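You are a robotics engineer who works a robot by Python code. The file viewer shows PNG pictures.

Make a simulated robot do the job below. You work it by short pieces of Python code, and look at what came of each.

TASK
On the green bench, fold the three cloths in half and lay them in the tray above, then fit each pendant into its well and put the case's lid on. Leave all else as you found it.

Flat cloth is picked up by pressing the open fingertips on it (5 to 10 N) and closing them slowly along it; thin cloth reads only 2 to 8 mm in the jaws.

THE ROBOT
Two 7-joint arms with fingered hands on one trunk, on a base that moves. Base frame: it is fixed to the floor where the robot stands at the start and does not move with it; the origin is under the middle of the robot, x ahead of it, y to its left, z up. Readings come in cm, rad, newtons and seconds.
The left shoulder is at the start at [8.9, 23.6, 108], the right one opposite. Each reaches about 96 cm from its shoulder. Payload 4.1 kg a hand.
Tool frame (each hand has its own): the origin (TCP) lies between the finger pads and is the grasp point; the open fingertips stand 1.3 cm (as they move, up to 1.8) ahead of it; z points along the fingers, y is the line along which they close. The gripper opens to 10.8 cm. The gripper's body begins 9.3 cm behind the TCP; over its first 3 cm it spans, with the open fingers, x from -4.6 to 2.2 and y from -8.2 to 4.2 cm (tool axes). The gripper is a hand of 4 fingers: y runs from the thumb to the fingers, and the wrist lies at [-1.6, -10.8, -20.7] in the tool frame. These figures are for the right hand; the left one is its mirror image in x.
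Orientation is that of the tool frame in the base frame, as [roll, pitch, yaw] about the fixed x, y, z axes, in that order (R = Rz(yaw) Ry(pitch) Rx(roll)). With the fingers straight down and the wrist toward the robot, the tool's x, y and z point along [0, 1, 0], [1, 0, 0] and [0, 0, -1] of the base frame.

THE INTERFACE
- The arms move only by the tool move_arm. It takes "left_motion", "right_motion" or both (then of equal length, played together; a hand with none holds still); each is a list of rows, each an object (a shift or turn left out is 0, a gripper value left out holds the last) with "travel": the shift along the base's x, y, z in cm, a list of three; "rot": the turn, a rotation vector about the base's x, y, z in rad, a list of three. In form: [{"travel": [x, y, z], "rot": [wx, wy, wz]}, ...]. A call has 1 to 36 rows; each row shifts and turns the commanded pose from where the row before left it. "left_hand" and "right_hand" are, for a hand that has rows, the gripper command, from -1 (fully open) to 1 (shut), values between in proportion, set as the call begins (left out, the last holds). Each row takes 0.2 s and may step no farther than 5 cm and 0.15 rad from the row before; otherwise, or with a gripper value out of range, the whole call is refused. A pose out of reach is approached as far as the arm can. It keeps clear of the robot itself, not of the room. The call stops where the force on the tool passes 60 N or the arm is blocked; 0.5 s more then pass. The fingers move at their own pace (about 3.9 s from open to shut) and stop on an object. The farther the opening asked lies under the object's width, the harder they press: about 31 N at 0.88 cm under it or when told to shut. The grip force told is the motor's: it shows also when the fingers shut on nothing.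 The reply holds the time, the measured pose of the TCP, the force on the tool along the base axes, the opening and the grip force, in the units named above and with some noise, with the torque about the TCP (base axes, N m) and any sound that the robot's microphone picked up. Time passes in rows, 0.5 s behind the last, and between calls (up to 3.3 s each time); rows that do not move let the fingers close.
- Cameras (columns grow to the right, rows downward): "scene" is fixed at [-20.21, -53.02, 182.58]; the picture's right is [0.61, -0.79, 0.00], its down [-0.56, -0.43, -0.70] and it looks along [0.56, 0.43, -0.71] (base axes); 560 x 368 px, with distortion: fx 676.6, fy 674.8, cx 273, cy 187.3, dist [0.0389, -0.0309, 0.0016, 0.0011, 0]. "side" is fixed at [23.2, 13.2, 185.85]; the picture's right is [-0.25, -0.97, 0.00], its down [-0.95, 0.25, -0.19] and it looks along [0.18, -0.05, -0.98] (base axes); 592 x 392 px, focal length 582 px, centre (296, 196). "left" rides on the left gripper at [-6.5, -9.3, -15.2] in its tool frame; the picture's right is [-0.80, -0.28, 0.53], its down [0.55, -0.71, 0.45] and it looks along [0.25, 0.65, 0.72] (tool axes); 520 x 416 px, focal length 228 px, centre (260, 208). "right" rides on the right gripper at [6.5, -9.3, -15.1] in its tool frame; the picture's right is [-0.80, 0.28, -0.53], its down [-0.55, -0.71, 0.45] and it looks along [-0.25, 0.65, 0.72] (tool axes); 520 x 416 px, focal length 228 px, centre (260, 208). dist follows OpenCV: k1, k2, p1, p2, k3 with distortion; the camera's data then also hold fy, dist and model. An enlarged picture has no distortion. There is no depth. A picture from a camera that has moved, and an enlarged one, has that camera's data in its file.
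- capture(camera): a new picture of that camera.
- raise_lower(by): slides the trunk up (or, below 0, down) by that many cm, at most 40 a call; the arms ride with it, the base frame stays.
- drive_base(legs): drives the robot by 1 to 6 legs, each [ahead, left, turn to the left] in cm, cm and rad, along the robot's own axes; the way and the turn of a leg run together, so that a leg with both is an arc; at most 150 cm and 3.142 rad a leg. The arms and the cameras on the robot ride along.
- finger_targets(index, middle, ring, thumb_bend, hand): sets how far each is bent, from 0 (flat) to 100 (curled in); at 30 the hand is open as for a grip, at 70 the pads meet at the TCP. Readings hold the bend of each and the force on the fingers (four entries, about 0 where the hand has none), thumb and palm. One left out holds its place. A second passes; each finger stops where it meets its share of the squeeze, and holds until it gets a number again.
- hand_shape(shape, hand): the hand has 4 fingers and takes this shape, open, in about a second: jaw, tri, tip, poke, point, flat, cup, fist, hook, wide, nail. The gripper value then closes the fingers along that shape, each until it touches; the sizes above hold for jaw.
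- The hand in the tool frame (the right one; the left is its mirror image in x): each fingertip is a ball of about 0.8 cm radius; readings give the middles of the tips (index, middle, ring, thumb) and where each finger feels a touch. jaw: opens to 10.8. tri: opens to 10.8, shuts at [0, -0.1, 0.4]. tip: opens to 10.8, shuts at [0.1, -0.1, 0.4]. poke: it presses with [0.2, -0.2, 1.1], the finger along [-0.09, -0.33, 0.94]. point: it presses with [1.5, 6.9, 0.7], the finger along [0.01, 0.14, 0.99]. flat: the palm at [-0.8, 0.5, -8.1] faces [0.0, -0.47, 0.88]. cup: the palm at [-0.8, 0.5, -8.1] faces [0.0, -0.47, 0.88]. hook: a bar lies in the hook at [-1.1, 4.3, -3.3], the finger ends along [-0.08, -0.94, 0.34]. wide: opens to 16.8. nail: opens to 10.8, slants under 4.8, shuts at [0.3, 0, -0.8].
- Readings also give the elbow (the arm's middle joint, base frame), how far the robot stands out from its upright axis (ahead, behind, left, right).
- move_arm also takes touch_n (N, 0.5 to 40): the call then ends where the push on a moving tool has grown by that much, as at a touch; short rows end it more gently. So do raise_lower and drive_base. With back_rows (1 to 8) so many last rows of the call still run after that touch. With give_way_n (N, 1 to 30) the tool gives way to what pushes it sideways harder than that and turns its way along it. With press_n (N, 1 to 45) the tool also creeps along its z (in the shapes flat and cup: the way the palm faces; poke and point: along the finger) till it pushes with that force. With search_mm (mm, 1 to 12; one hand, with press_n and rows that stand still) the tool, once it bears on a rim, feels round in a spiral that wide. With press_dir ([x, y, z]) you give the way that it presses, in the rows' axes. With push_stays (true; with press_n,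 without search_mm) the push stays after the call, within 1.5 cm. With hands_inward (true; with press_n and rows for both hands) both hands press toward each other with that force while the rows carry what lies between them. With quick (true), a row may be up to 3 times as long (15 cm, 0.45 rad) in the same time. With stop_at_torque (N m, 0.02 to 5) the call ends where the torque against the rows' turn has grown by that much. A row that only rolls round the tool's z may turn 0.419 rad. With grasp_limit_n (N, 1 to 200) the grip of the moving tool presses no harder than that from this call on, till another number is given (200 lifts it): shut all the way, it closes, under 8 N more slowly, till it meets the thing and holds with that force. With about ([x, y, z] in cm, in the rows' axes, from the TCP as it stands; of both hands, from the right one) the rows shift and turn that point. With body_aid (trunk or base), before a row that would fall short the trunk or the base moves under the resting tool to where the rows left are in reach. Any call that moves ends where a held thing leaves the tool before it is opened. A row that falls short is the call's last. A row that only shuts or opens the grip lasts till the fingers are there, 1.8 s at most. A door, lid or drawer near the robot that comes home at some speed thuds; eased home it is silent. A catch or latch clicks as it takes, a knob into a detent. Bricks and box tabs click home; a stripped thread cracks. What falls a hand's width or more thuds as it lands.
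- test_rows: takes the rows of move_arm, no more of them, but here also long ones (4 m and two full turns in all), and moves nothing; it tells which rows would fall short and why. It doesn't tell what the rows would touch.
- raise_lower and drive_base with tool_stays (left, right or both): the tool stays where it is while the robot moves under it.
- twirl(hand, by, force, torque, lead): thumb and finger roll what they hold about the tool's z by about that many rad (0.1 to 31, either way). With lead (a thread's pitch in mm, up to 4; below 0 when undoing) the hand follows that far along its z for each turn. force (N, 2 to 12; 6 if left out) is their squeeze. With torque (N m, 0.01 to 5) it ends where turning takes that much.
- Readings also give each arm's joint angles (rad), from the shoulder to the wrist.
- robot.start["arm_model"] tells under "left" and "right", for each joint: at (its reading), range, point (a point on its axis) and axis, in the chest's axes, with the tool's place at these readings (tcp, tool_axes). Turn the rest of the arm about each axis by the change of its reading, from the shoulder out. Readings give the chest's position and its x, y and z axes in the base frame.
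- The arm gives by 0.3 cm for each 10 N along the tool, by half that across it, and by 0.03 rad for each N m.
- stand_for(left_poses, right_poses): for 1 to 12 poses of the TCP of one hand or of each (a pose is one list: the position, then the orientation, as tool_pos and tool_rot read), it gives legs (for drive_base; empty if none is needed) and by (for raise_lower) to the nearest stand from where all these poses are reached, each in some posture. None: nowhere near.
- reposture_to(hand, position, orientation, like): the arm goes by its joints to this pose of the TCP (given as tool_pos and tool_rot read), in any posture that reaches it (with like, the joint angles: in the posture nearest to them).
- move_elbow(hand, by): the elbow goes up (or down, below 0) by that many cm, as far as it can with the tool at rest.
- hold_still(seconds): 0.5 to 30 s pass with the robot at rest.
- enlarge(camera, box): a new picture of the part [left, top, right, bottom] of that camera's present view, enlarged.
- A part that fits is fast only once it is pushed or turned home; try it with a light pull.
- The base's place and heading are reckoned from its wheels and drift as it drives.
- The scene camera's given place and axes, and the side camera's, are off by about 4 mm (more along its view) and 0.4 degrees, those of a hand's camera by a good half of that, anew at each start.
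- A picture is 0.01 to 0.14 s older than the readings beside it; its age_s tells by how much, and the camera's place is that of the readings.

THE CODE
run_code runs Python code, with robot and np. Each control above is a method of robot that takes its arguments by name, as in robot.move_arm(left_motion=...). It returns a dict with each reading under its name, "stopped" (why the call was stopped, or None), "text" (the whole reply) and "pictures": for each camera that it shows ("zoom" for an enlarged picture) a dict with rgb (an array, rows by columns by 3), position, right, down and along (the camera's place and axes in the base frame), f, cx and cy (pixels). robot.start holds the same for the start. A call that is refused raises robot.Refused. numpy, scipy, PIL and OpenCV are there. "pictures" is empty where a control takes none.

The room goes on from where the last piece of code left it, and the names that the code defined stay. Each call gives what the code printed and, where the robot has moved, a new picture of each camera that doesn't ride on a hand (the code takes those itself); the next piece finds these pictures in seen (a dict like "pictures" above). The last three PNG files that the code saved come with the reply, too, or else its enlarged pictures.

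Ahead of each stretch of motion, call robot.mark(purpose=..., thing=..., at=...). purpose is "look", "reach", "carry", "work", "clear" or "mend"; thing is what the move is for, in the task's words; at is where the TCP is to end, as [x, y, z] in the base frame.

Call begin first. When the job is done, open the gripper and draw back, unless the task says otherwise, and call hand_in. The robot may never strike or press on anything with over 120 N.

Request:
begin()

```text
The code runs in /workdir/runs/start0.
time: 0.0
left_tool_pos: [64.32, 14.97, 91.13]
left_tool_rot: [-3.14, -0.002, 1.572]
left_wrist_force: [0.0, 0.0, 0.0]
left_wrist_torque: [0.0, 0.0, 0.0]
left_width: 10.78
left_grip_force: 0.1
left_shape: jaw
left_bend: [30.0, 30.0, 30.0, 30.0]
left_finger forces: [0.1, 0.0, 0.0, 0.0, 0.0, 0.0]
left_fingertips: [[-0.87, 6.05, 0.36], [1.01, 6.22, 0.4], [2.82, 6.1, -0.03], [0.79, -6.07, 0.19]]
left_joint angles: [1.037, 0.829, -0.808, 2.128, 0.799, -1.723, 1.232]
left_elbow: [39.4, 44.8, 98.3]
right_tool_pos: [56.6, -33.19, 90.71]
right_tool_rot: [-3.14, 0.0, 1.573]
right_wrist_force: [0.0, 0.0, 0.0]
right_wrist_torque: [0.0, 0.0, 0.0]
right_width: 10.79
right_grip_force: 0.1
right_shape: jaw
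right_bend: [30.0, 30.0, 30.0, 30.0]
right_finger forces: [0.1, 0.0, 0.1, 0.0, 0.1, 0.1]
right_fingertips: [[0.9, 6.08, 0.41], [-1.04, 6.27, 0.44], [-2.8, 6.15, 0.01], [-0.69, -6.16, 0.16]]
right_joint angles: [0.806, 1.431, -0.55, 2.005, -1.937, 1.292, -2.37]
right_elbow: [23.3, -59.2, 107.7]
trunk travel left (down, up): [-57.6, 36.4]
robot x, y, heading: [-0.21, -0.05, 0.001]
stands out: [72.0, 29.0, 52.0, 67.0]
chest position: [0.42, -0.09, 106.92]
chest axes: [[1.0, 0.0, -0.0039], [0.0, 1.0, 0.0009], [0.0039, -0.0009, 1.0]]
at 0 s; pictures: scene, side
```

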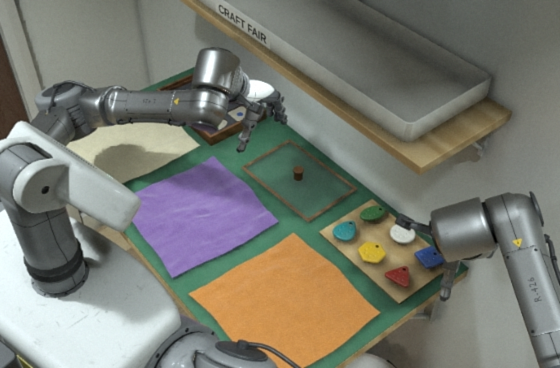

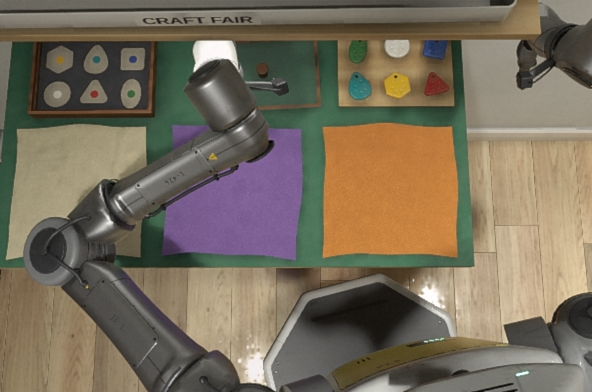

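```python
import numpy as np, json
from PIL import Image
print(robot.start.keys())
for k,v in robot.start['pictures'].items():
    print(k,{a:(b if a!='rgb' else b.shape) for a,b in v.items()})
print(robot.start['arm_model'])
def sv(rgb,name,s=1):
    im=Image.fromarray(np.asarray(rgb).astype(np.uint8))
    if s!=1: im=im.resize((int(im.width*s),int(im.height*s)),Image.LANCZOS)
    im.save(name)
sv(robot.start['pictures']['scene']['rgb'],'scene.png',2)
sv(robot.start['pictures']['side']['rgb'],'side.png',2)
```

```text
dict_keys(['stopped', 'text', 'time', 'left_tool_pos', 'left_tool_rot', 'left_wrist_force', 'left_wrist_torque', 'left_width', 'left_grip_force', 'left_shape', 'left_bend', 'left_finger forces', 'left_fingertips', 'left_joint angles', 'left_elbow', 'right_tool_pos', 'right_tool_rot', 'right_wrist_force', 'right_wrist_torque', 'right_width', 'right_grip_force', 'right_shape', 'right_bend', 'right_finger forces', 'right_fingertips', 'right_joint angles', 'right_elbow', 'trunk travel left (down, up)', 'robot x, y, heading', 'stands out', 'chest position', 'chest axes', 'pictures', 'arm_model'])
scene {'position': array([-20.21, -53.02, 182.58]), 'right': array([ 0.6125, -0.7905,  0.    ]), 'down': array([-0.5611, -0.4347, -0.7044]), 'along': array([ 0.5568,  0.4314, -0.7098]), 'f': 676.6, 'cx': 273.0, 'cy': 187.3, 'fy': 674.8, 'dist': array([ 0.0389, -0.0309,  0.0016,  0.0011,  0.    ]), 'model': 'radial', 'age_s': 0.018, 'rgb': (368, 560, 3)}
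right {'position': array([ 47.29, -26.71, 105.79]), 'right': array([ 0.2853, -0.7976,  0.5315]), 'down': array([-0.7063, -0.5499, -0.446 ]), 'along': array([ 0.6479, -0.2482, -0.7201]), 'f': 228.1, 'cx': 260.0, 'cy': 208.0, 'age_s': 0.036, 'rgb': (416, 520, 3)}
left {'position': array([ 55.03,   8.4 , 106.15]), 'right': array([-0.2827, -0.7977, -0.5326]), 'down': array([-0.7081,  0.5481, -0.445 ]), 'along': array([ 0.647 ,  0.2513, -0.72  ]), 'f': 228.1, 'cx': 260.0, 'cy': 208.0, 'age_s': 0.041, 'rgb': (416, 520, 3)}
side {'position': array([ 23.2 ,  13.2 , 185.85]), 'right': array([-0.2501, -0.9682,  0.    ]), 'down': array([-0.9512,  0.2458, -0.1865]), 'along': array([ 0.1805, -0.0466, -0.9825]), 'f': 581.5, 'cx': 296.0, 'cy': 196.0, 'age_s': 0.033, 'rgb': (392, 592, 3)}
{'left': {'at': [1.0362, 0.82955, -0.80809, 2.12808, 0.79901, -1.72229, 1.2329], 'range': [[-1.15192, 2.96706], [-0.40143, 2.56563], [-2.56563, 2.56563], [0.03491, 2.51327], [-2.86234, 2.86234], [-2.00713, 2.00713], [-3.00197, 3.00197]], 'point': [[6.58, 16.66, 0.04], [8.45, 23.7, 1.06], [16.99, 30.73, -2.02], [39.02, 44.88, -8.55], [43.93, 35.48, -5.55], [52.66, 16.73, 5.34], [56.0, 16.74, 0.97]], 'axis': [[0.0012, -0.9556, -0.2947], [0.5062, -0.2536, 0.8243], [-0.7437, -0.6123, 0.2684], [-0.0644, -0.334, -0.9404], [-0.1713, 0.932, -0.3193], [-0.7494, -0.3337, -0.5719], [-0.6064, -0.001, 0.7952]], 'slides': [False, False, False, False, False, False, False], 'tcp': [63.61, 15.13, -15.29], 'tool_axes': [[-0.0025, 1.0, -0.0007], [1.0, 0.0025, 0.0057], [0.0057, -0.0006, -1.0]]}, 'right': {'at': [0.80669, 1.43082, -0.55048, 2.00556, -1.93784, 1.29189, -2.37068], 'range': [[-1.15192, 2.96706], [-0.40143, 2.56563], [-2.56563, 2.56563], [0.03491, 2.51327], [-2.86234, 2.86234], [-2.00713, 2.00713], [-3.00197,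 3.00197]], 'point': [[6.58, -16.47, 0.07], [8.15, -23.64, 0.72], [11.68, -34.56, 0.58], [22.86, -59.12, 0.93], [32.52, -54.36, 3.27], [44.94, -34.63, 4.95], [48.28, -34.64, 0.58]], 'axis': [[-0.0012, -0.9551, 0.2963], [-0.6892, -0.2139, -0.6923], [0.3075, -0.9515, -0.0121], [-0.1987, -0.0767, 0.9771], [0.7144, 0.6711, 0.1979], [-0.5549, 0.7158, -0.424], [0.6064, -0.0009, -0.7952]], 'slides': [False, False, False, False, False, False, False], 'tcp': [55.88, -33.04, -15.69], 'tool_axes': [[-0.0012, 1.0, -0.0021], [1.0, 0.0012, 0.0058], [0.0058, -0.002, -1.0]]}}
at 0 s; pictures: scene.png, side.png
```

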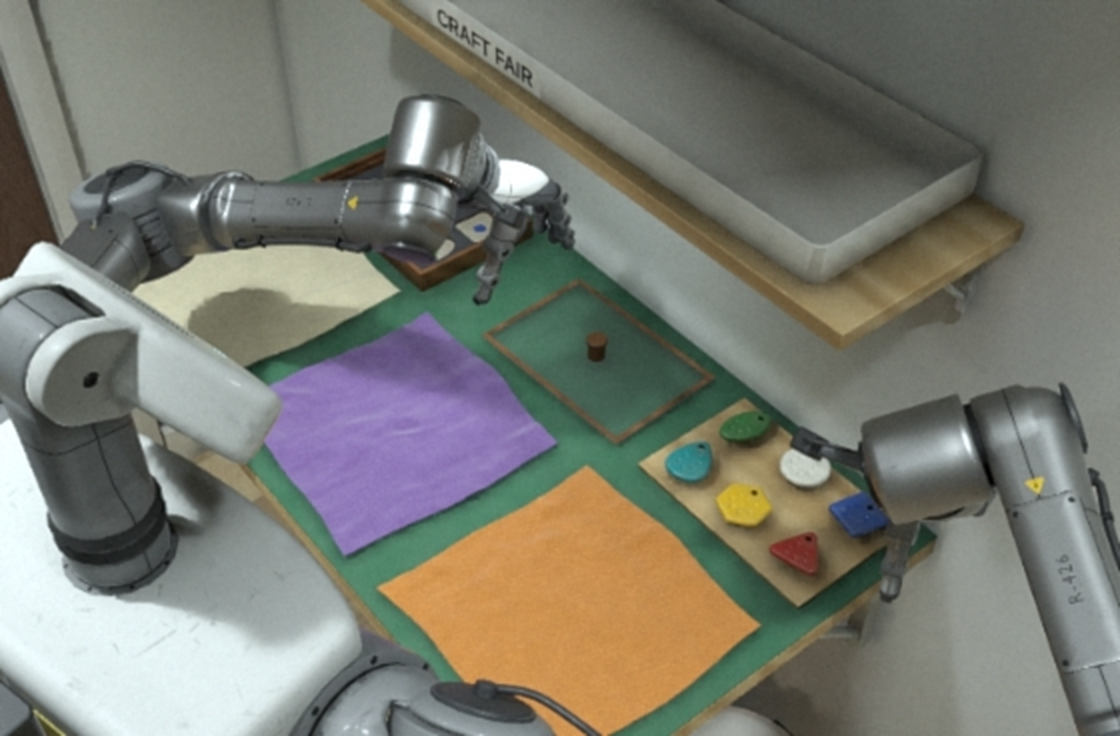

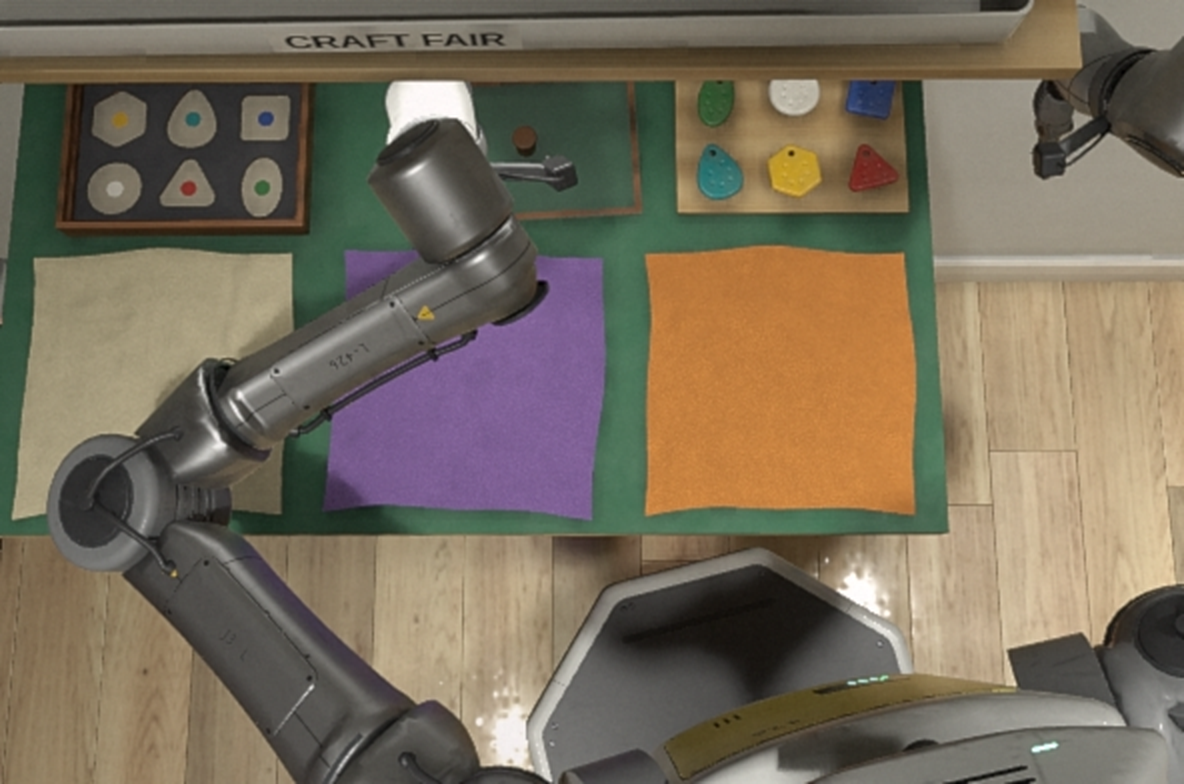

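```python
sv(robot.start['pictures']['left']['rgb'],'left.png',2)
sv(robot.start['pictures']['right']['rgb'],'right.png',2)
```

```text
at 0 s; pictures: left.png, right.png
```

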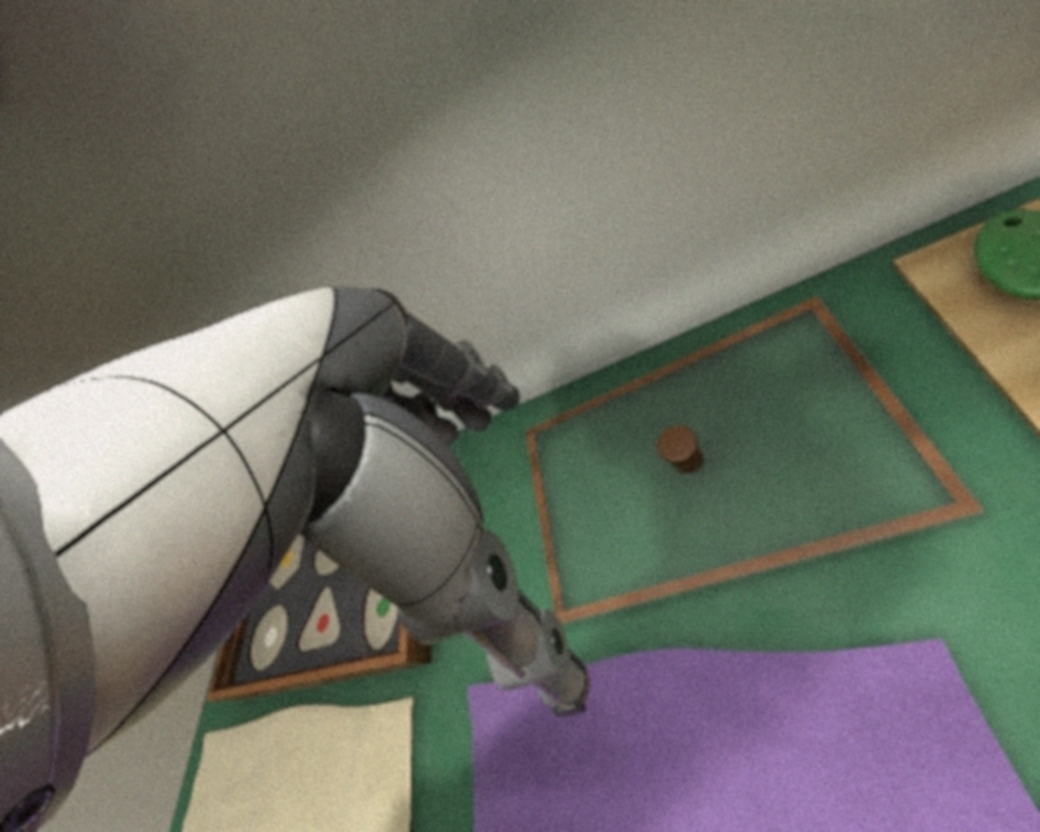

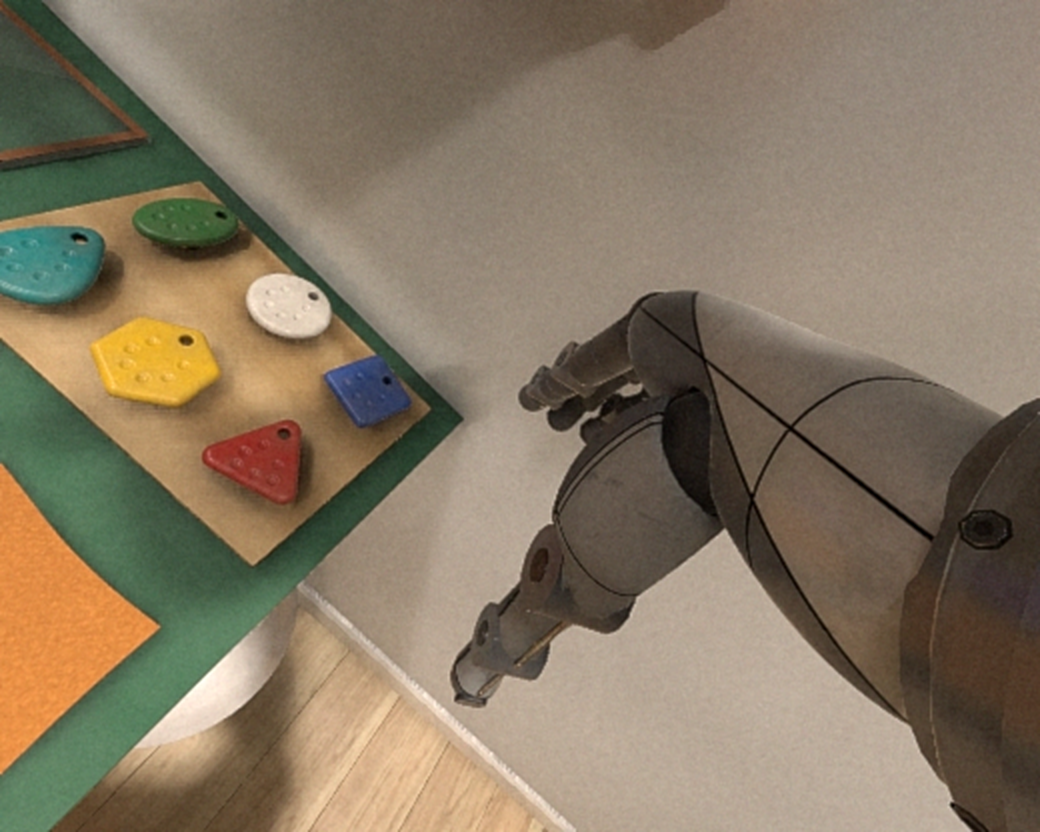

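```python
Z={}
for n,b in dict(case=[20,30,170,130],board=[325,25,475,125],lid=[190,25,340,125]).items():
    r=robot.enlarge(camera='side',box=b); Z[n]=r['pictures']['zoom']
    print({a:(b if a!='rgb' else b.shape) for a,b in Z[n].items()})
    sv(Z[n]['rgb'],n+'.png')
```

```text
{'position': array([ 23.2 ,  13.2 , 185.85]), 'right': array([-0.2501, -0.9682,  0.    ]), 'down': array([-0.9512,  0.2458, -0.1865]), 'along': array([ 0.1805, -0.0466, -0.9825]), 'f': 2279.6, 'cx': 1083.9, 'cy': 650.7, 'age_s': 0.033, 'rgb': (392, 592, 3)}
{'position': array([ 23.2 ,  13.2 , 185.85]), 'right': array([-0.2501, -0.9682,  0.    ]), 'down': array([-0.9512,  0.2458, -0.1865]), 'along': array([ 0.1805, -0.0466, -0.9825]), 'f': 2279.6, 'cx': -111.7, 'cy': 670.3, 'age_s': 0.033, 'rgb': (392, 592, 3)}
{'position': array([ 23.2 ,  13.2 , 185.85]), 'right': array([-0.2501, -0.9682,  0.    ]), 'down': array([-0.9512,  0.2458, -0.1865]), 'along': array([ 0.1805, -0.0466, -0.9825]), 'f': 2279.6, 'cx': 417.5, 'cy': 670.3, 'age_s': 0.033, 'rgb': (392, 592, 3)}
at 0 s; pictures: case.png, board.png, lid.png
```

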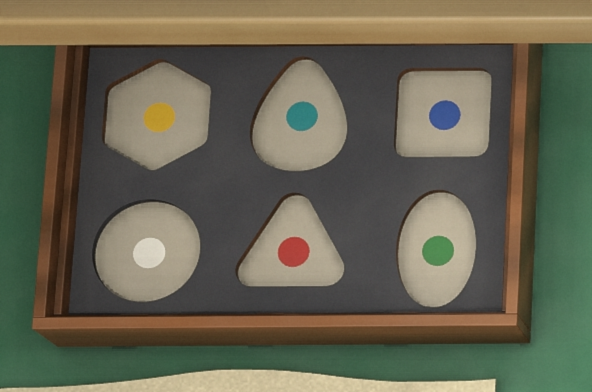

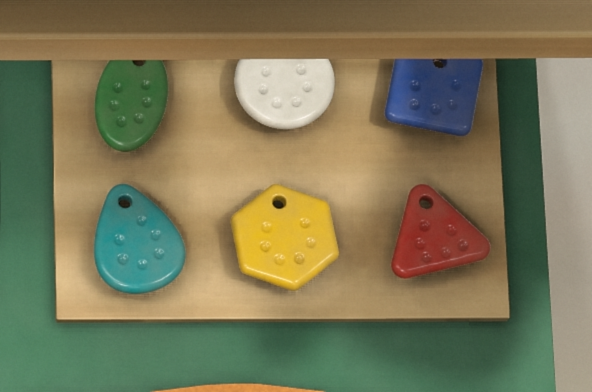

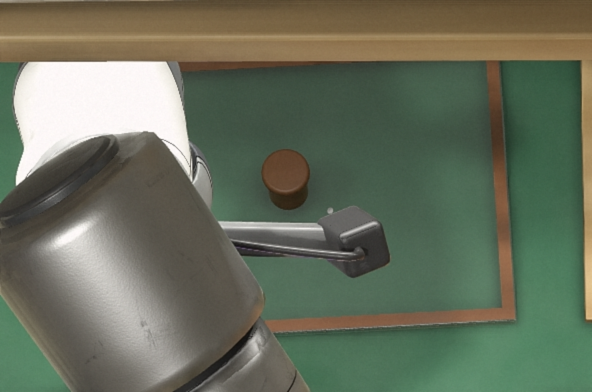

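```python
for n,b in dict(sboard=[310,185,460,310],slid=[230,125,370,230],scase=[150,60,290,155]).items():
    r=robot.enlarge(camera='scene',box=b); Z[n]=r['pictures']['zoom']
    print({a:(b if a!='rgb' else b.shape) for a,b in Z[n].items()})
    sv(Z[n]['rgb'],n+'.png',2)
```

```text
{'position': array([-20.21, -53.02, 182.58]), 'right': array([ 0.6125, -0.7905,  0.    ]), 'down': array([-0.5611, -0.4347, -0.7044]), 'along': array([ 0.5568,  0.4314, -0.7098]), 'f': 1996.6, 'cx': -49.4, 'cy': 6.8, 'age_s': 0.018, 'rgb': (369, 560, 3)}
{'position': array([-20.21, -53.02, 182.58]), 'right': array([ 0.6125, -0.7905,  0.    ]), 'down': array([-0.5611, -0.4347, -0.7044]), 'along': array([ 0.5568,  0.4314, -0.7098]), 'f': 2372.8, 'cx': 185.4, 'cy': 219.0, 'age_s': 0.018, 'rgb': (369, 560, 3)}
{'position': array([-20.21, -53.02, 182.58]), 'right': array([ 0.6125, -0.7905,  0.    ]), 'down': array([-0.5611, -0.4347, -0.7044]), 'along': array([ 0.5568,  0.4314, -0.7098]), 'f': 2624.1, 'cx': 485.4, 'cy': 494.8, 'age_s': 0.018, 'rgb': (369, 560, 3)}
at 0 s; pictures: sboard.png, slid.png, scase.png
```

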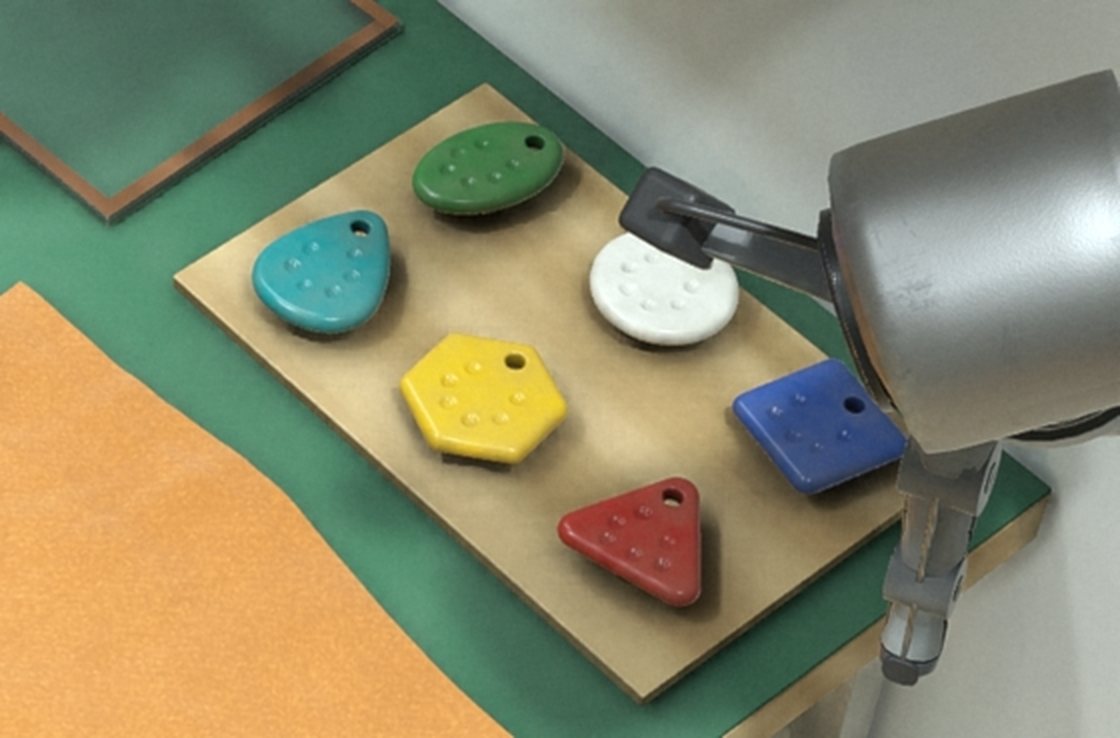

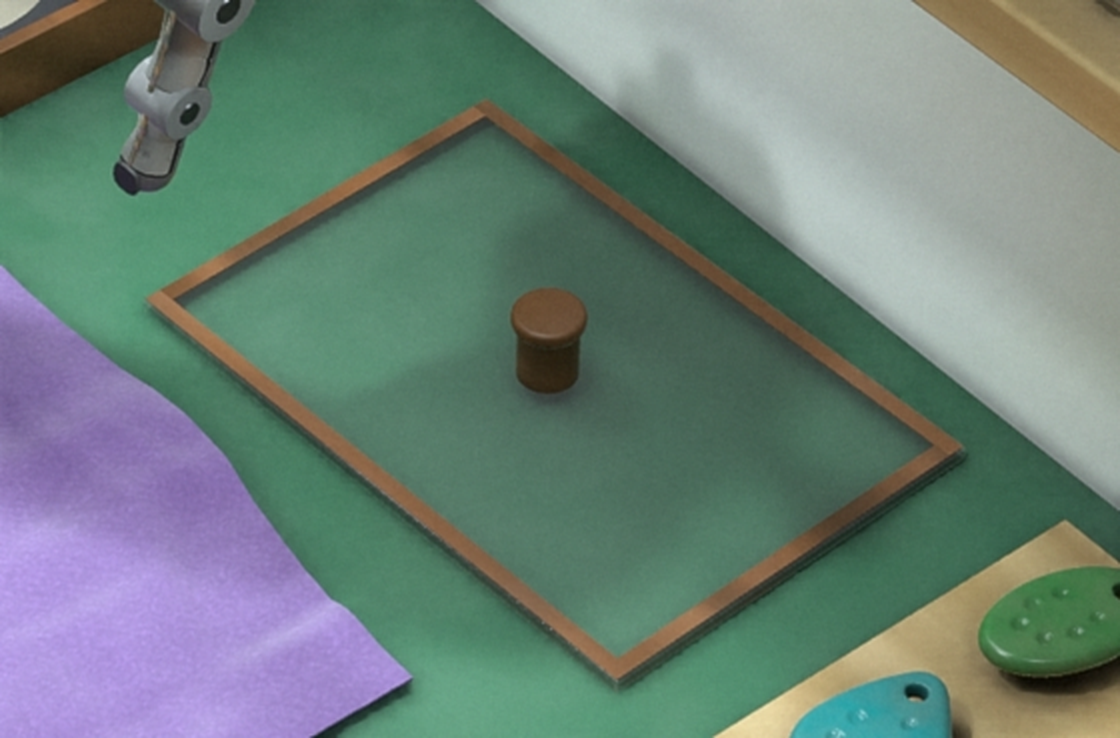

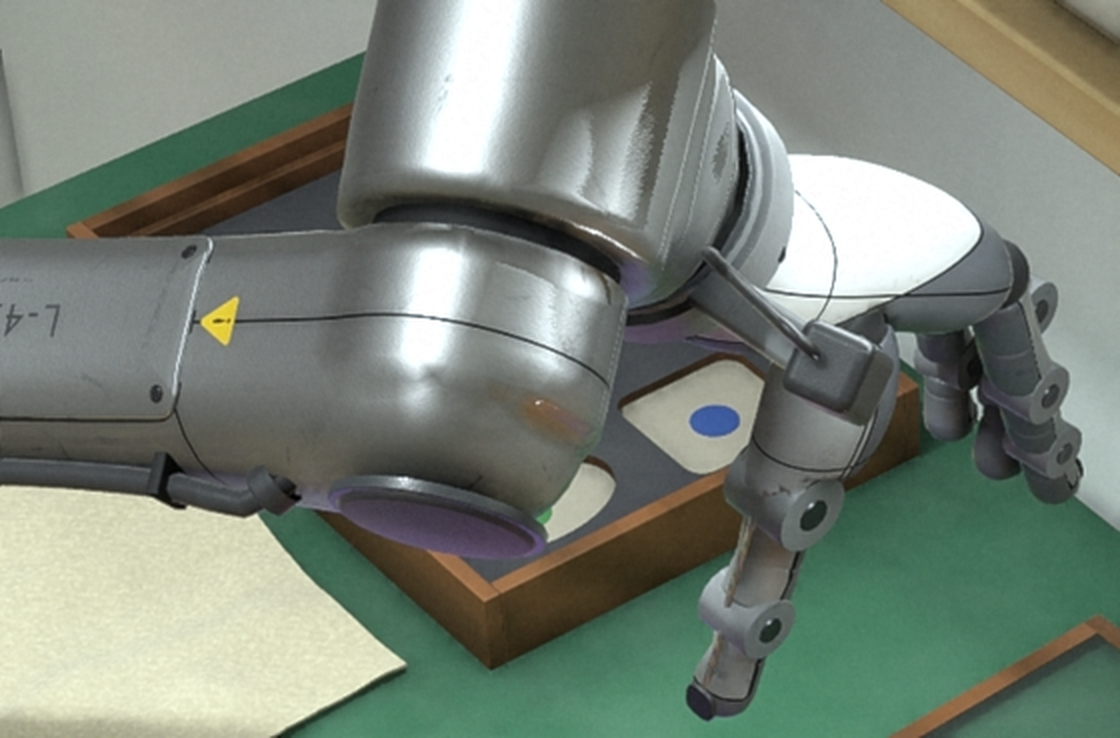

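```python
import cv2
from scipy.spatial.transform import Rotation as Rot
np.set_printoptions(precision=2,suppress=True,linewidth=150)
def ray(c,u,v):
    f=c['f']; fy=c.get('fy',f)
    if 'dist' in c:
        K=np.array([[f,0,c['cx']],[0,fy,c['cy']],[0,0,1]])
        x,y=cv2.undistortPoints(np.array([[[u,v]]],float),K,np.array(c['dist']))[0,0]
    else:
        x=(u-c['cx'])/f; y=(v-c['cy'])/fy
    d=np.array(c['along'])+x*np.array(c['right'])+y*np.array(c['down'])
    return np.array(c['position'],float),d/np.linalg.norm(d)
def onz(c,u,v,z):
    o,d=ray(c,u,v); return o+d*(z-o[2])/d[2]
def proj(c,p):
    p=np.atleast_2d(p)-np.array(c['position'])
    X=np.stack([p@c['right'],p@c['down'],p@c['along']],1)
    f=c['f']; fy=c.get('fy',f)
    if 'dist' in c:
        K=np.array([[f,0,c['cx']],[0,fy,c['cy']],[0,0,1]])
        return cv2.projectPoints(X,np.zeros(3),np.zeros(3),K,np.array(c['dist']))[0][:,0]
    return np.stack([c['cx']+f*X[:,0]/X[:,2],c['cy']+fy*X[:,1]/X[:,2]],1)
def tri(*obs):
    A=np.zeros((3,3));b=np.zeros(3);R=[]
    for c,u,v in obs:
        o,d=ray(c,u,v);M=np.eye(3)-np.outer(d,d);A+=M;b+=M@o;R.append((o,M))
    p=np.linalg.solve(A,b)
    return p,np.array([np.linalg.norm(M@(p-o)) for o,M in R])
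P0=robot.start['pictures']; S,T,Lc,Rc=P0['scene'],P0['side'],P0['left'],P0['right']
def h(c,u,v): return (c,u/2-0.25,v/2-0.25)
print('orange far left',tri(h(S,587,466),h(T,646,254)))
print('orange far right',tri(h(S,760,626),h(T,904,253),h(Rc,160,627)))
print('orange near left',tri(h(S,378,588),h(T,645,516)))
print('purple far right',tri(h(S,556,443),h(T,603,258),h(Lc,944,641)))
print('purple far left',tri(h(S,428,312),h(T,346,250),h(Lc,469,686)))
print('purple near right',tri(h(S,345,555),h(T,592,520)))
print('beige far right',tri(h(S,400,290),h(T,293,254),h(Lc,413,698)))
print('beige far left',tri(h(T,34,258),h(Lc,205,732)))
print('board near left',tri(h(Z['sboard'],175,277),(Z['board'],57,319)))
print('board near right',tri(h(Z['sboard'],643,698),(Z['board'],509,318),h(Rc,254,564)))
print('board far left',tri(h(Z['sboard'],486,83),h(Rc,201,181),h(Lc,895,261)))
print('bench far right',tri(h(Z['sboard'],1051,491),h(Rc,463,418)))
print('shelf front right top',tri(h(S,838,333),h(T,1079,53)))
print('shelf front right bottom',tri(h(S,838,349),h(T,1081,70)))
print('knob top',tri(h(Z['slid'],549,313),(Z['lid'],285,171),h(Lc,678,444)))
print('lid near right',tri(h(Z['slid'],617,680),(Z['lid'],515,319),h(Lc,982,511)))
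print('case near right top',tri(h(Z['scase'],487,600),(Z['case'],518,325)))
print('case near right bottom',tri(h(Z['scase'],492,667),(Z['case'],530,343),h(Lc,430,661)))
print('blue dot',tri(h(Z['scase'],714,421),(Z['case'],445,115)))
print('teal hole',tri(h(Z['sboard'],360,228),(Z['board'],124,202),h(Rc,80,237)))
print('yellow hole',tri(h(Z['sboard'],514,360),(Z['board'],279,202),h(Rc,186,340)))
print('red hole',tri(h(Z['sboard'],673,496),(Z['board'],426,202),h(Rc,284,433)))
```

```text
orange far left (array([54.99, -0.32, 76.96]), array([0.25, 0.25]))
orange far right (array([ 49.05, -24.42,  77.08]), array([0.28, 0.37, 0.54]))
orange near left (array([30.47,  6.31, 76.87]), array([0.17, 0.17]))
purple far right (array([55.63,  3.97, 77.05]), array([0.42, 0.32, 0.14]))
purple far left (array([62.54, 28.06, 77.78]), array([0.63, 0.39, 0.75]))
purple near right (array([31.27, 11.25, 77.24]), array([0.24, 0.24]))
beige far right (array([63.47, 33.07, 77.76]), array([0.66, 0.34, 0.72]))
beige far left (array([69.09, 56.49, 79.22]), array([0.31, 0.31]))
board near left (array([58.21, -4.5 , 77.23]), array([0.15, 0.15]))
board near right (array([ 53.01, -26.17,  77.13]), array([0.26, 0.4 , 0.61]))
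board far left (array([72.95, -7.98, 78.03]), array([0.74, 0.42, 0.36]))
bench far right (array([ 70.56, -32.44,  75.02]), array([0.41, 0.41]))
shelf front right top (array([ 49.62, -26.22, 115.21]), array([0.55, 0.55]))
shelf front right bottom (array([ 48.95, -26.62, 114.22]), array([0.4, 0.4]))
knob top (array([68.82,  8.5 , 79.69]), array([0.42, 0.31, 0.56]))
lid near right (array([59.36, -1.04, 77.  ]), array([0.32, 0.14, 0.3 ]))
case near right top (array([65.03, 30.99, 79.54]), array([0.29, 0.29]))
case near right bottom (array([65.13, 31.13, 77.49]), array([0.72, 0.33, 0.91]))
blue dot (array([77.55, 32.62, 77.6 ]), array([0.34, 0.34]))
teal hole (array([62.64, -8.98, 79.7 ]), array([0.57, 0.08, 0.63]))
yellow hole (array([ 60.75, -16.31,  79.68]), array([0.5 , 0.12, 0.61]))
red hole (array([ 59.13, -23.34,  79.36]), array([0.43, 0.25, 0.64]))
at 0 s; pictures: none, as the robot has not moved
```

```python
for n,(c,b) in dict(stray=('scene',[330,20,530,185]),ttray=('side',[440,0,592,100]),tbase=('side',[250,240,480,392])).items():
    r=robot.enlarge(camera=c,box=b); Z[n]=r['pictures']['zoom']
    sv(Z[n]['rgb'],n+'.png',2)
```

```text
at 0 s; pictures: stray.png, ttray.png, tbase.png
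```

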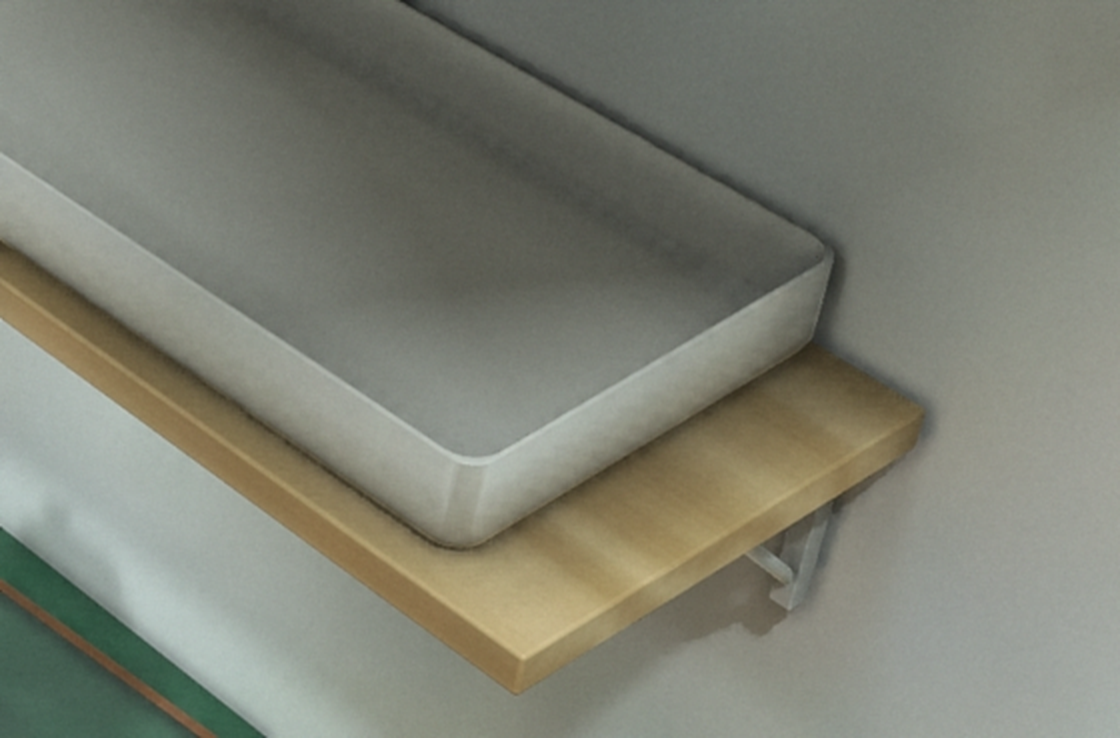

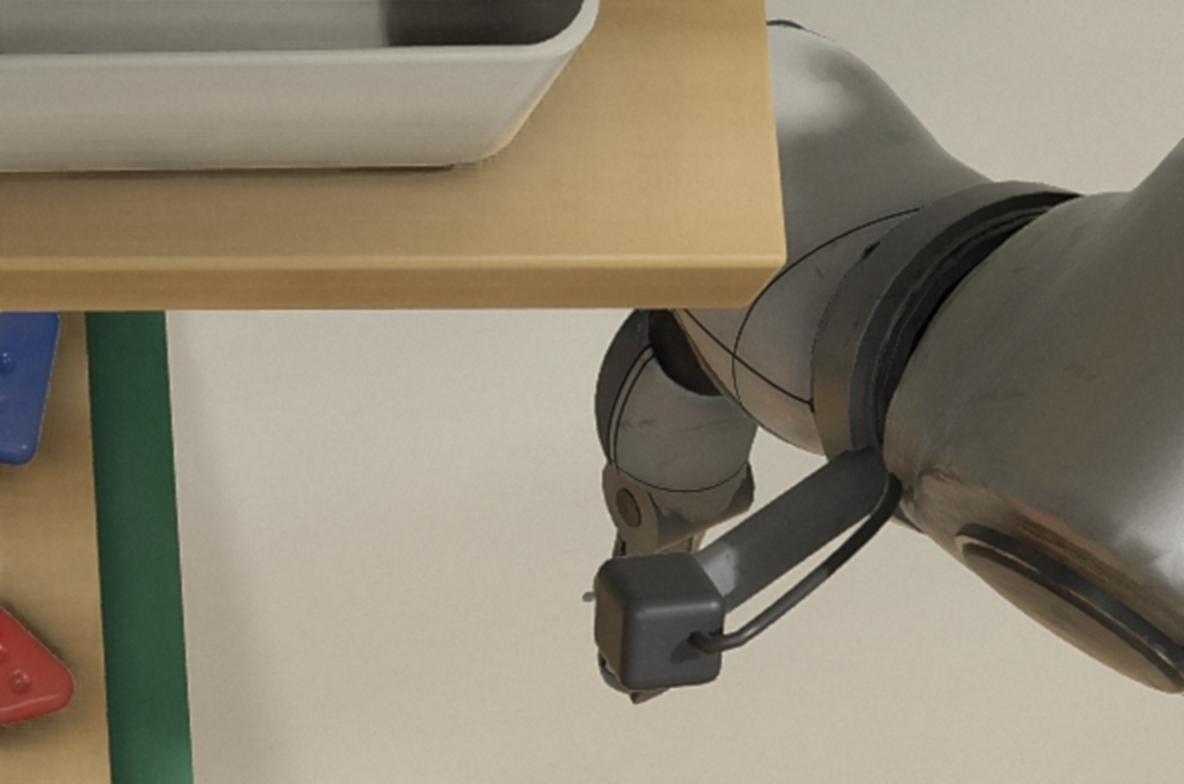

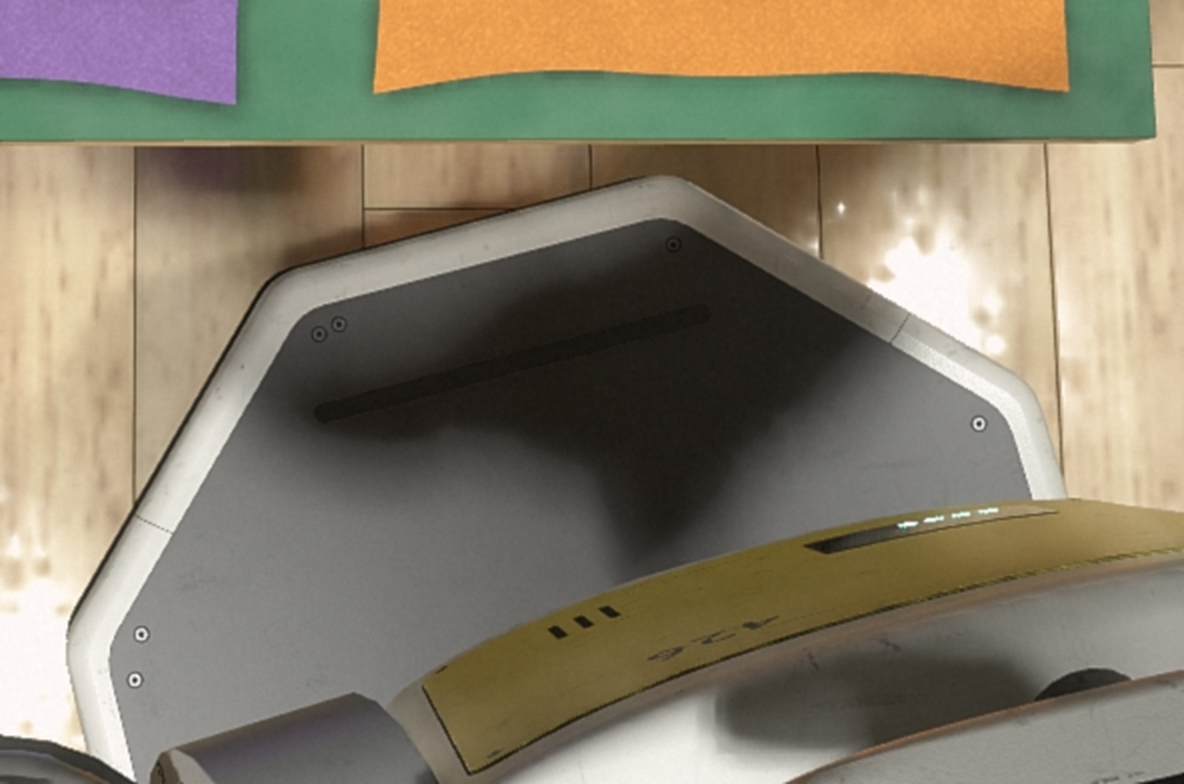

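```python
from scipy.optimize import least_squares
def hz(n,u,v): return (n,u/2-0.25,v/2-0.25)
CAM=dict(Z); CAM.update(S=S,T=T,L=Lc,R=Rc)
grp=dict(S='scene',sboard='scene',slid='scene',scase='scene',stray='scene',T='side',case='side',board='side',lid='side',ttray='side',tbase='side',L='L',R='R')
pts={
'oFL':([hz('sboard',21,282),hz('T',646,254)],'cloth'),
'oFR':([hz('S',760,626),hz('T',904,253),hz('R',160,627)],'cloth'),
'oNL':([hz('S',378,588),hz('tbase',374,94)],'cloth'),
'pFR':([hz('slid',413,679),hz('T',603,258),hz('L',944,641)],'cloth'),
'pFL':([hz('S',428,312),hz('T',346,250),hz('L',469,686)],'cloth'),
'pNR':([hz('S',345,555),hz('tbase',236,105)],'cloth'),
'bFR':([hz('scase',406,665),('case',495,379),hz('L',413,698)],'cloth'),
'bFL':([hz('T',34,258),hz('L',205,732)],'cloth'),
'boNL':([hz('sboard',175,277),('board',57,319)],'board'),
'boNR':([hz('sboard',643,698),('board',509,318),hz('R',254,564)],'board'),
'boFL':([hz('sboard',486,83),hz('R',201,181),hz('L',895,261)],'board'),
'benchFR':([hz('sboard',1051,491),hz('R',463,418)],'bench'),
'shelfT':([hz('stray',523,657),hz('ttray',786,261)],None),
'shelfB':([hz('stray',518,695),hz('ttray',750,305)],None),
'knob':([hz('slid',549,313),('lid',285,171),hz('L',678,444)],None),
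'lidNR':([hz('slid',617,680),('lid',515,319),hz('L',982,511)],'lid'),
'lidFR':([hz('slid',964,449),hz('L',819,298),hz('R',149,137)],'lid'),
'lidFL':([hz('slid',484,100),hz('L',527,432)],'lid'),
'lidNL':([hz('slid',148,300),hz('L',556,624)],'lid'),
'caseNRt':([hz('scase',487,600),('case',518,325)],'case'),
'caseNLt':([hz('scase',67,230),('case',33,328),hz('L',210,699)],'case'),
'caseNRb':([hz('scase',492,667),('case',530,343),hz('L',430,661)],'bench'),
'bluedot':([hz('scase',714,421),('case',445,115)],'dot'),
'whitedot':([('case',149,253),hz('L',270,637)],'dot'),
'reddot':([('case',293,252),hz('L',323,622)],'dot'),
'greendot':([('case',438,251),hz('L',383,607)],'dot'),
'tealh':([hz('sboard',360,228),('board',124,202),hz('R',80,237)],'hole'),
'yelh':([hz('sboard',514,360),('board',279,202),hz('R',186,340)],'hole'),
'redh':([hz('sboard',673,496),('board',426,202),hz('R',284,433)],'hole'),
'greenh':([hz('sboard',535,143),hz('R',221,214),hz('L',1012,221)],'hole'),
'blueh':([hz('sboard',854,404),hz('R',387,380)],'hole'),
}
def adj(c,d):
    c=dict(c);R=Rot.from_rotvec(d[3:]).as_matrix()
    c['position']=np.array(c['position'])+d[:3]
    for k in('right','down','along'): c[k]=R@np.array(c[k])
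    return c
G=['scene','side','L','R']; names=list(pts); planes=sorted({p[1] for p in pts.values() if p[1]})
x0=np.r_[np.zeros(24),np.concatenate([tri(*[(CAM[n],u,v) for n,u,v in pts[k][0]])[0] for k in names]),np.full(len(planes),77.)]
def res(x,show=False):
    r=[]
    for i,g in enumerate(G):
        s=1 if i<2 else 0.6
        r+=list(x[6*i:6*i+3]/(0.4*s))+list(x[6*i+3:6*i+6]/(0.007*s))
    C={n:adj(CAM[n],x[6*G.index(grp[n]):][:6]) for n in grp}
    for j,k in enumerate(names):
        p=x[24+3*j:27+3*j]
        for n,u,v in pts[k][0]:
            e=proj(C[n],p)[0]-[u,v]; r+=list(e/(0.7 if n in 'STLR' else 1.2))
            if show and np.abs(e).max()>1.2: print(k,n,e)
        if pts[k][1]: r.append((p[2]-x[24+3*len(names)+planes.index(pts[k][1])])/0.08)
    return np.array(r)
sol=least_squares(res,x0,loss='soft_l1'); x=sol.x; res(x,True)
for i,g in enumerate(G): print(g,x[6*i:6*i+3],np.degrees(x[6*i+3:6*i+6]))
print(dict(zip(planes,x[-len(planes):].round(2))))
D={g:x[6*i:6*i+6].copy() for i,g in enumerate(G)}
PT={k:x[24+3*j:27+3*j] for j,k in enumerate(names)}
Tb=adj(T,D['side']); zb=x[-len(planes):][planes.index('bench')]
a=onz(Tb,0,267,zb); b=onz(Tb,473,266,zb); print('front edge',a,b,np.degrees(np.arctan2(*(a-b)[:2])))
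print(np.degrees(np.arctan2(*(PT['caseNLt']-PT['caseNRt'])[:2])),np.degrees(np.arctan2(*(PT['boNL']-PT['boNR'])[:2])))
TH=-np.arctan2(*(a-b)[:2]); RB=Rot.from_euler('z',TH).as_matrix()
for k in names: print(k,PT[k],RB.T@PT[k])
print(RB.T@a,RB.T@b)
print('cov z',np.sqrt(np.diag(np.linalg.inv(sol.jac.T@sol.jac)))[-len(planes):])
```

```text
bFR scase [ 0.33 -1.27]
caseNRt scase [-0.01  1.32]
scene [ 0.3   0.35 -0.16] [ 0.26 -0.26 -0.21]
side [-0.12  0.1   0.6 ] [ 0.11 -0.2   0.2 ]
L [ 0.08 -0.02 -0.36] [-0.01 -0.03  0.17]
R [-0.14 -0.13  0.16] [-0.07  0.04 -0.03]
{'bench': np.float64(77.81), 'board': np.float64(78.17), 'case': np.float64(80.4), 'cloth': np.float64(78.17), 'dot': np.float64(78.63), 'hole': np.float64(79.84), 'lid': np.float64(78.12)}
front edge [44.03 65.14 77.81] [ 22.49 -20.17  77.81] 14.169638115849628
13.950236826286305 14.183224504188988
oFL [55.26  0.01 78.15] [53.57 13.54 78.15]
oFR [ 49.14 -24.22  78.17] [ 53.57 -11.45  78.17]
oNL [30.84  6.54 78.16] [28.3  13.89 78.16]
pFR [55.84  4.15 78.17] [53.13 17.69 78.17]
pFL [62.89 28.27 78.19] [54.05 42.8  78.19]
pNR [31.69 11.51 78.19] [27.91 18.91 78.19]
bFR [63.9  33.32 78.09] [53.8  47.95 78.09]
bFL [69.69 57.76 78.19] [53.43 73.06 78.19]
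boNL [58.61 -4.12 78.17] [57.83 10.36 78.17]
boNR [ 53.09 -25.94  78.17] [ 57.83 -12.15  78.17]
boFL [73.22 -7.78 78.18] [72.9  10.38 78.18]
benchFR [ 68.87 -32.33  77.79] [ 74.68 -14.49  77.79]
shelfT [ 49.36 -26.15 115.87] [ 54.26 -13.27 115.87]
shelfB [ 49.37 -26.23 114.19] [ 54.29 -13.35 114.19]
knob [68.82  8.69 80.74] [64.6  25.27 80.74]
lidNR [59.52 -0.66 78.12] [57.87 13.93 78.12]
lidFR [73.96 -3.58 78.12] [72.58 14.63 78.12]
lidFL [78.19 18.12 78.12] [71.38 36.71 78.12]
lidNL [63.78 20.92 78.11] [56.72 35.9  78.11]
caseNRt [65.48 31.3  80.43] [55.83 46.37 80.43]
caseNLt [71.19 54.27 80.36] [55.74 70.04 80.36]
caseNRb [65.49 31.34 77.83] [55.83 46.42 77.83]
bluedot [77.98 32.93 78.62] [67.54 51.02 78.62]
whitedot [74.42 48.69 78.64] [60.24 65.43 78.64]
reddot [72.72 41.7  78.62] [60.3  58.24 78.62]
greendot [70.96 34.68 78.63] [60.31 51.   78.63]
tealh [63.14 -8.67 79.82] [63.34  7.05 79.82]
yelh [ 61.2  -16.07  79.86] [63.27 -0.6  79.86]
redh [ 59.4  -23.13  79.85] [63.25 -7.89 79.85]
greenh [ 70.31 -11.37  79.85] [70.96  6.19 79.85]
blueh [ 66.44 -25.97  79.85] [70.78 -8.92 79.85]
[26.74 73.93 77.81] [ 26.74 -14.05  77.81]
cov z [0.4  0.36 0.4  0.35 0.38 0.35 0.36]
at 0 s; pictures: none, as the robot has not moved
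```

```python
def fix(c,g): return adj(c,D[g])
def B(p): return np.asarray(p)@RB   # base->bench
def W(p): return np.asarray(p)@RB.T # bench->base
C={n:fix(CAM[n],grp[n]) for n in grp}
def Bz(n,u,v,z): return B(onz(C[n],u/2-.25,v/2-.25,z))
print('shelf back right',Bz('stray',924,408,115.87))
print('tray bottom front',Bz('stray',200,381,115.87),Bz('stray',420,535,115.87),Bz('ttray',100,171,115.87),Bz('ttray',450,166,115.87))
print('tray bottom right',Bz('stray',500,533,115.87),Bz('stray',808,342,115.87))
for z in (119,120,120.5,121):
    print(z,'rim front',Bz('stray',200,290,z),Bz('ttray',100,66,z),'right',Bz('stray',650,372,z),Bz('ttray',598,0,z),'back',Bz('stray',600,112,z))
print('scene tray left extent',Bz('S',420,0,120.5),Bz('S',715,0,120.5),Bz('T',0,22,120.5))
for z in (15,25,35): print('base',z,onz(C['tbase'],665/2,175/2,z),onz(C['tbase'],280/2,272/2,z),onz(C['tbase'],68/2,630/2,z))
def ortho(c,z,u0,u1,v0,v1,res=0.05):
    us=np.arange(u1,u0,-res); vs=np.arange(v1,v0,-res)
    V,U=np.meshgrid(vs,us); P=W(np.stack([U.ravel(),V.ravel(),np.full(U.size,z)],1))
    q=proj(c,P).astype(np.float32)
    bad=((P-c['position'])@c['along'])<1; q[bad]=-10
    return cv2.remap(np.asarray(c['rgb']).astype(np.uint8),q[:,0].reshape(U.shape),q[:,1].reshape(U.shape),cv2.INTER_CUBIC)
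def grid(im,u0,u1,v0,v1,res,step=5):
    im=im.copy()
    for u in np.arange(np.ceil(u0/step)*step,u1,step):
        y=int(round((u1-u)/res)); ov=im.copy(); cv2.line(ov,(0,y),(im.shape[1],y),(255,255,255),1); im=cv2.addWeighted(ov,.35,im,.65,0); cv2.putText(im,'%g'%u,(2,y-2),0,.45,(255,255,0),1)
    for v in np.arange(np.ceil(v0/step)*step,v1,step):
        x=int(round((v1-v)/res)); ov=im.copy(); cv2.line(ov,(x,0),(x,im.shape[0]),(255,255,255),1); im=cv2.addWeighted(ov,.35,im,.65,0); cv2.putText(im,'%g'%v,(x+2,12),0,.45,(255,255,0),1)
    return im
def og(c,z,u0,u1,v0,v1,res,step=5): return grid(ortho(c,z,u0,u1,v0,v1,res),u0,u1,v0,v1,res,step)
sv(og(C['T'],78.1,20,78,-18,78,0.08),'o1.png')
sv(og(C['S'],116.2,48,82,-18,78,0.08),'o2.png')
```

```text
shelf back right [ 74.8  -13.19 115.87]
tray bottom front [ 55.86   3.73 115.87] [ 55.96  -7.   115.87] [ 55.92  -1.87 115.87] [ 55.99  -7.76 115.87]
tray bottom right [ 58.15  -8.6  115.87] [ 74.62  -8.2  115.87]
119 rim front [ 56.44   4.72 119.  ] [ 56.12  -1.07 119.  ] right [ 65.27  -8.2  119.  ] [ 57.26  -9.19 119.  ] back [ 75.94   3.64 119.  ]
120 rim front [ 55.45   3.77 120.  ] [ 55.57  -0.77 120.  ] right [ 64.14  -8.95 120.  ] [ 56.69  -8.78 120.  ] back [ 74.64   2.7  120.  ]
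120.5 rim front [ 54.96   3.29 120.5 ] [ 55.3   -0.63 120.5 ] right [ 63.57  -9.33 120.5 ] [ 56.41  -8.57 120.5 ] back [ 73.99   2.23 120.5 ]
121 rim front [ 54.46   2.81 121.  ] [ 55.03  -0.48 121.  ] right [ 63.01  -9.7  121.  ] [ 56.13  -8.37 121.  ] back [ 73.34   1.76 121.  ]
scene tray left extent [ 52.85  37.62 120.5 ] [ 73.58  21.16 120.5 ] [ 55.18  55.17 120.5 ]
base 15 [ 26.78 -12.26  15.  ] [26.91 10.3  15.  ] [10.88 26.53 15.  ]
base 25 [ 26.56 -10.77  25.  ] [26.68 10.48 25.  ] [11.6  25.76 25.  ]
base 35 [26.35 -9.28 35.  ] [26.46 10.65 35.  ] [12.31 24.99 35.  ]
at 0 s; pictures: o1.png, o2.png
```

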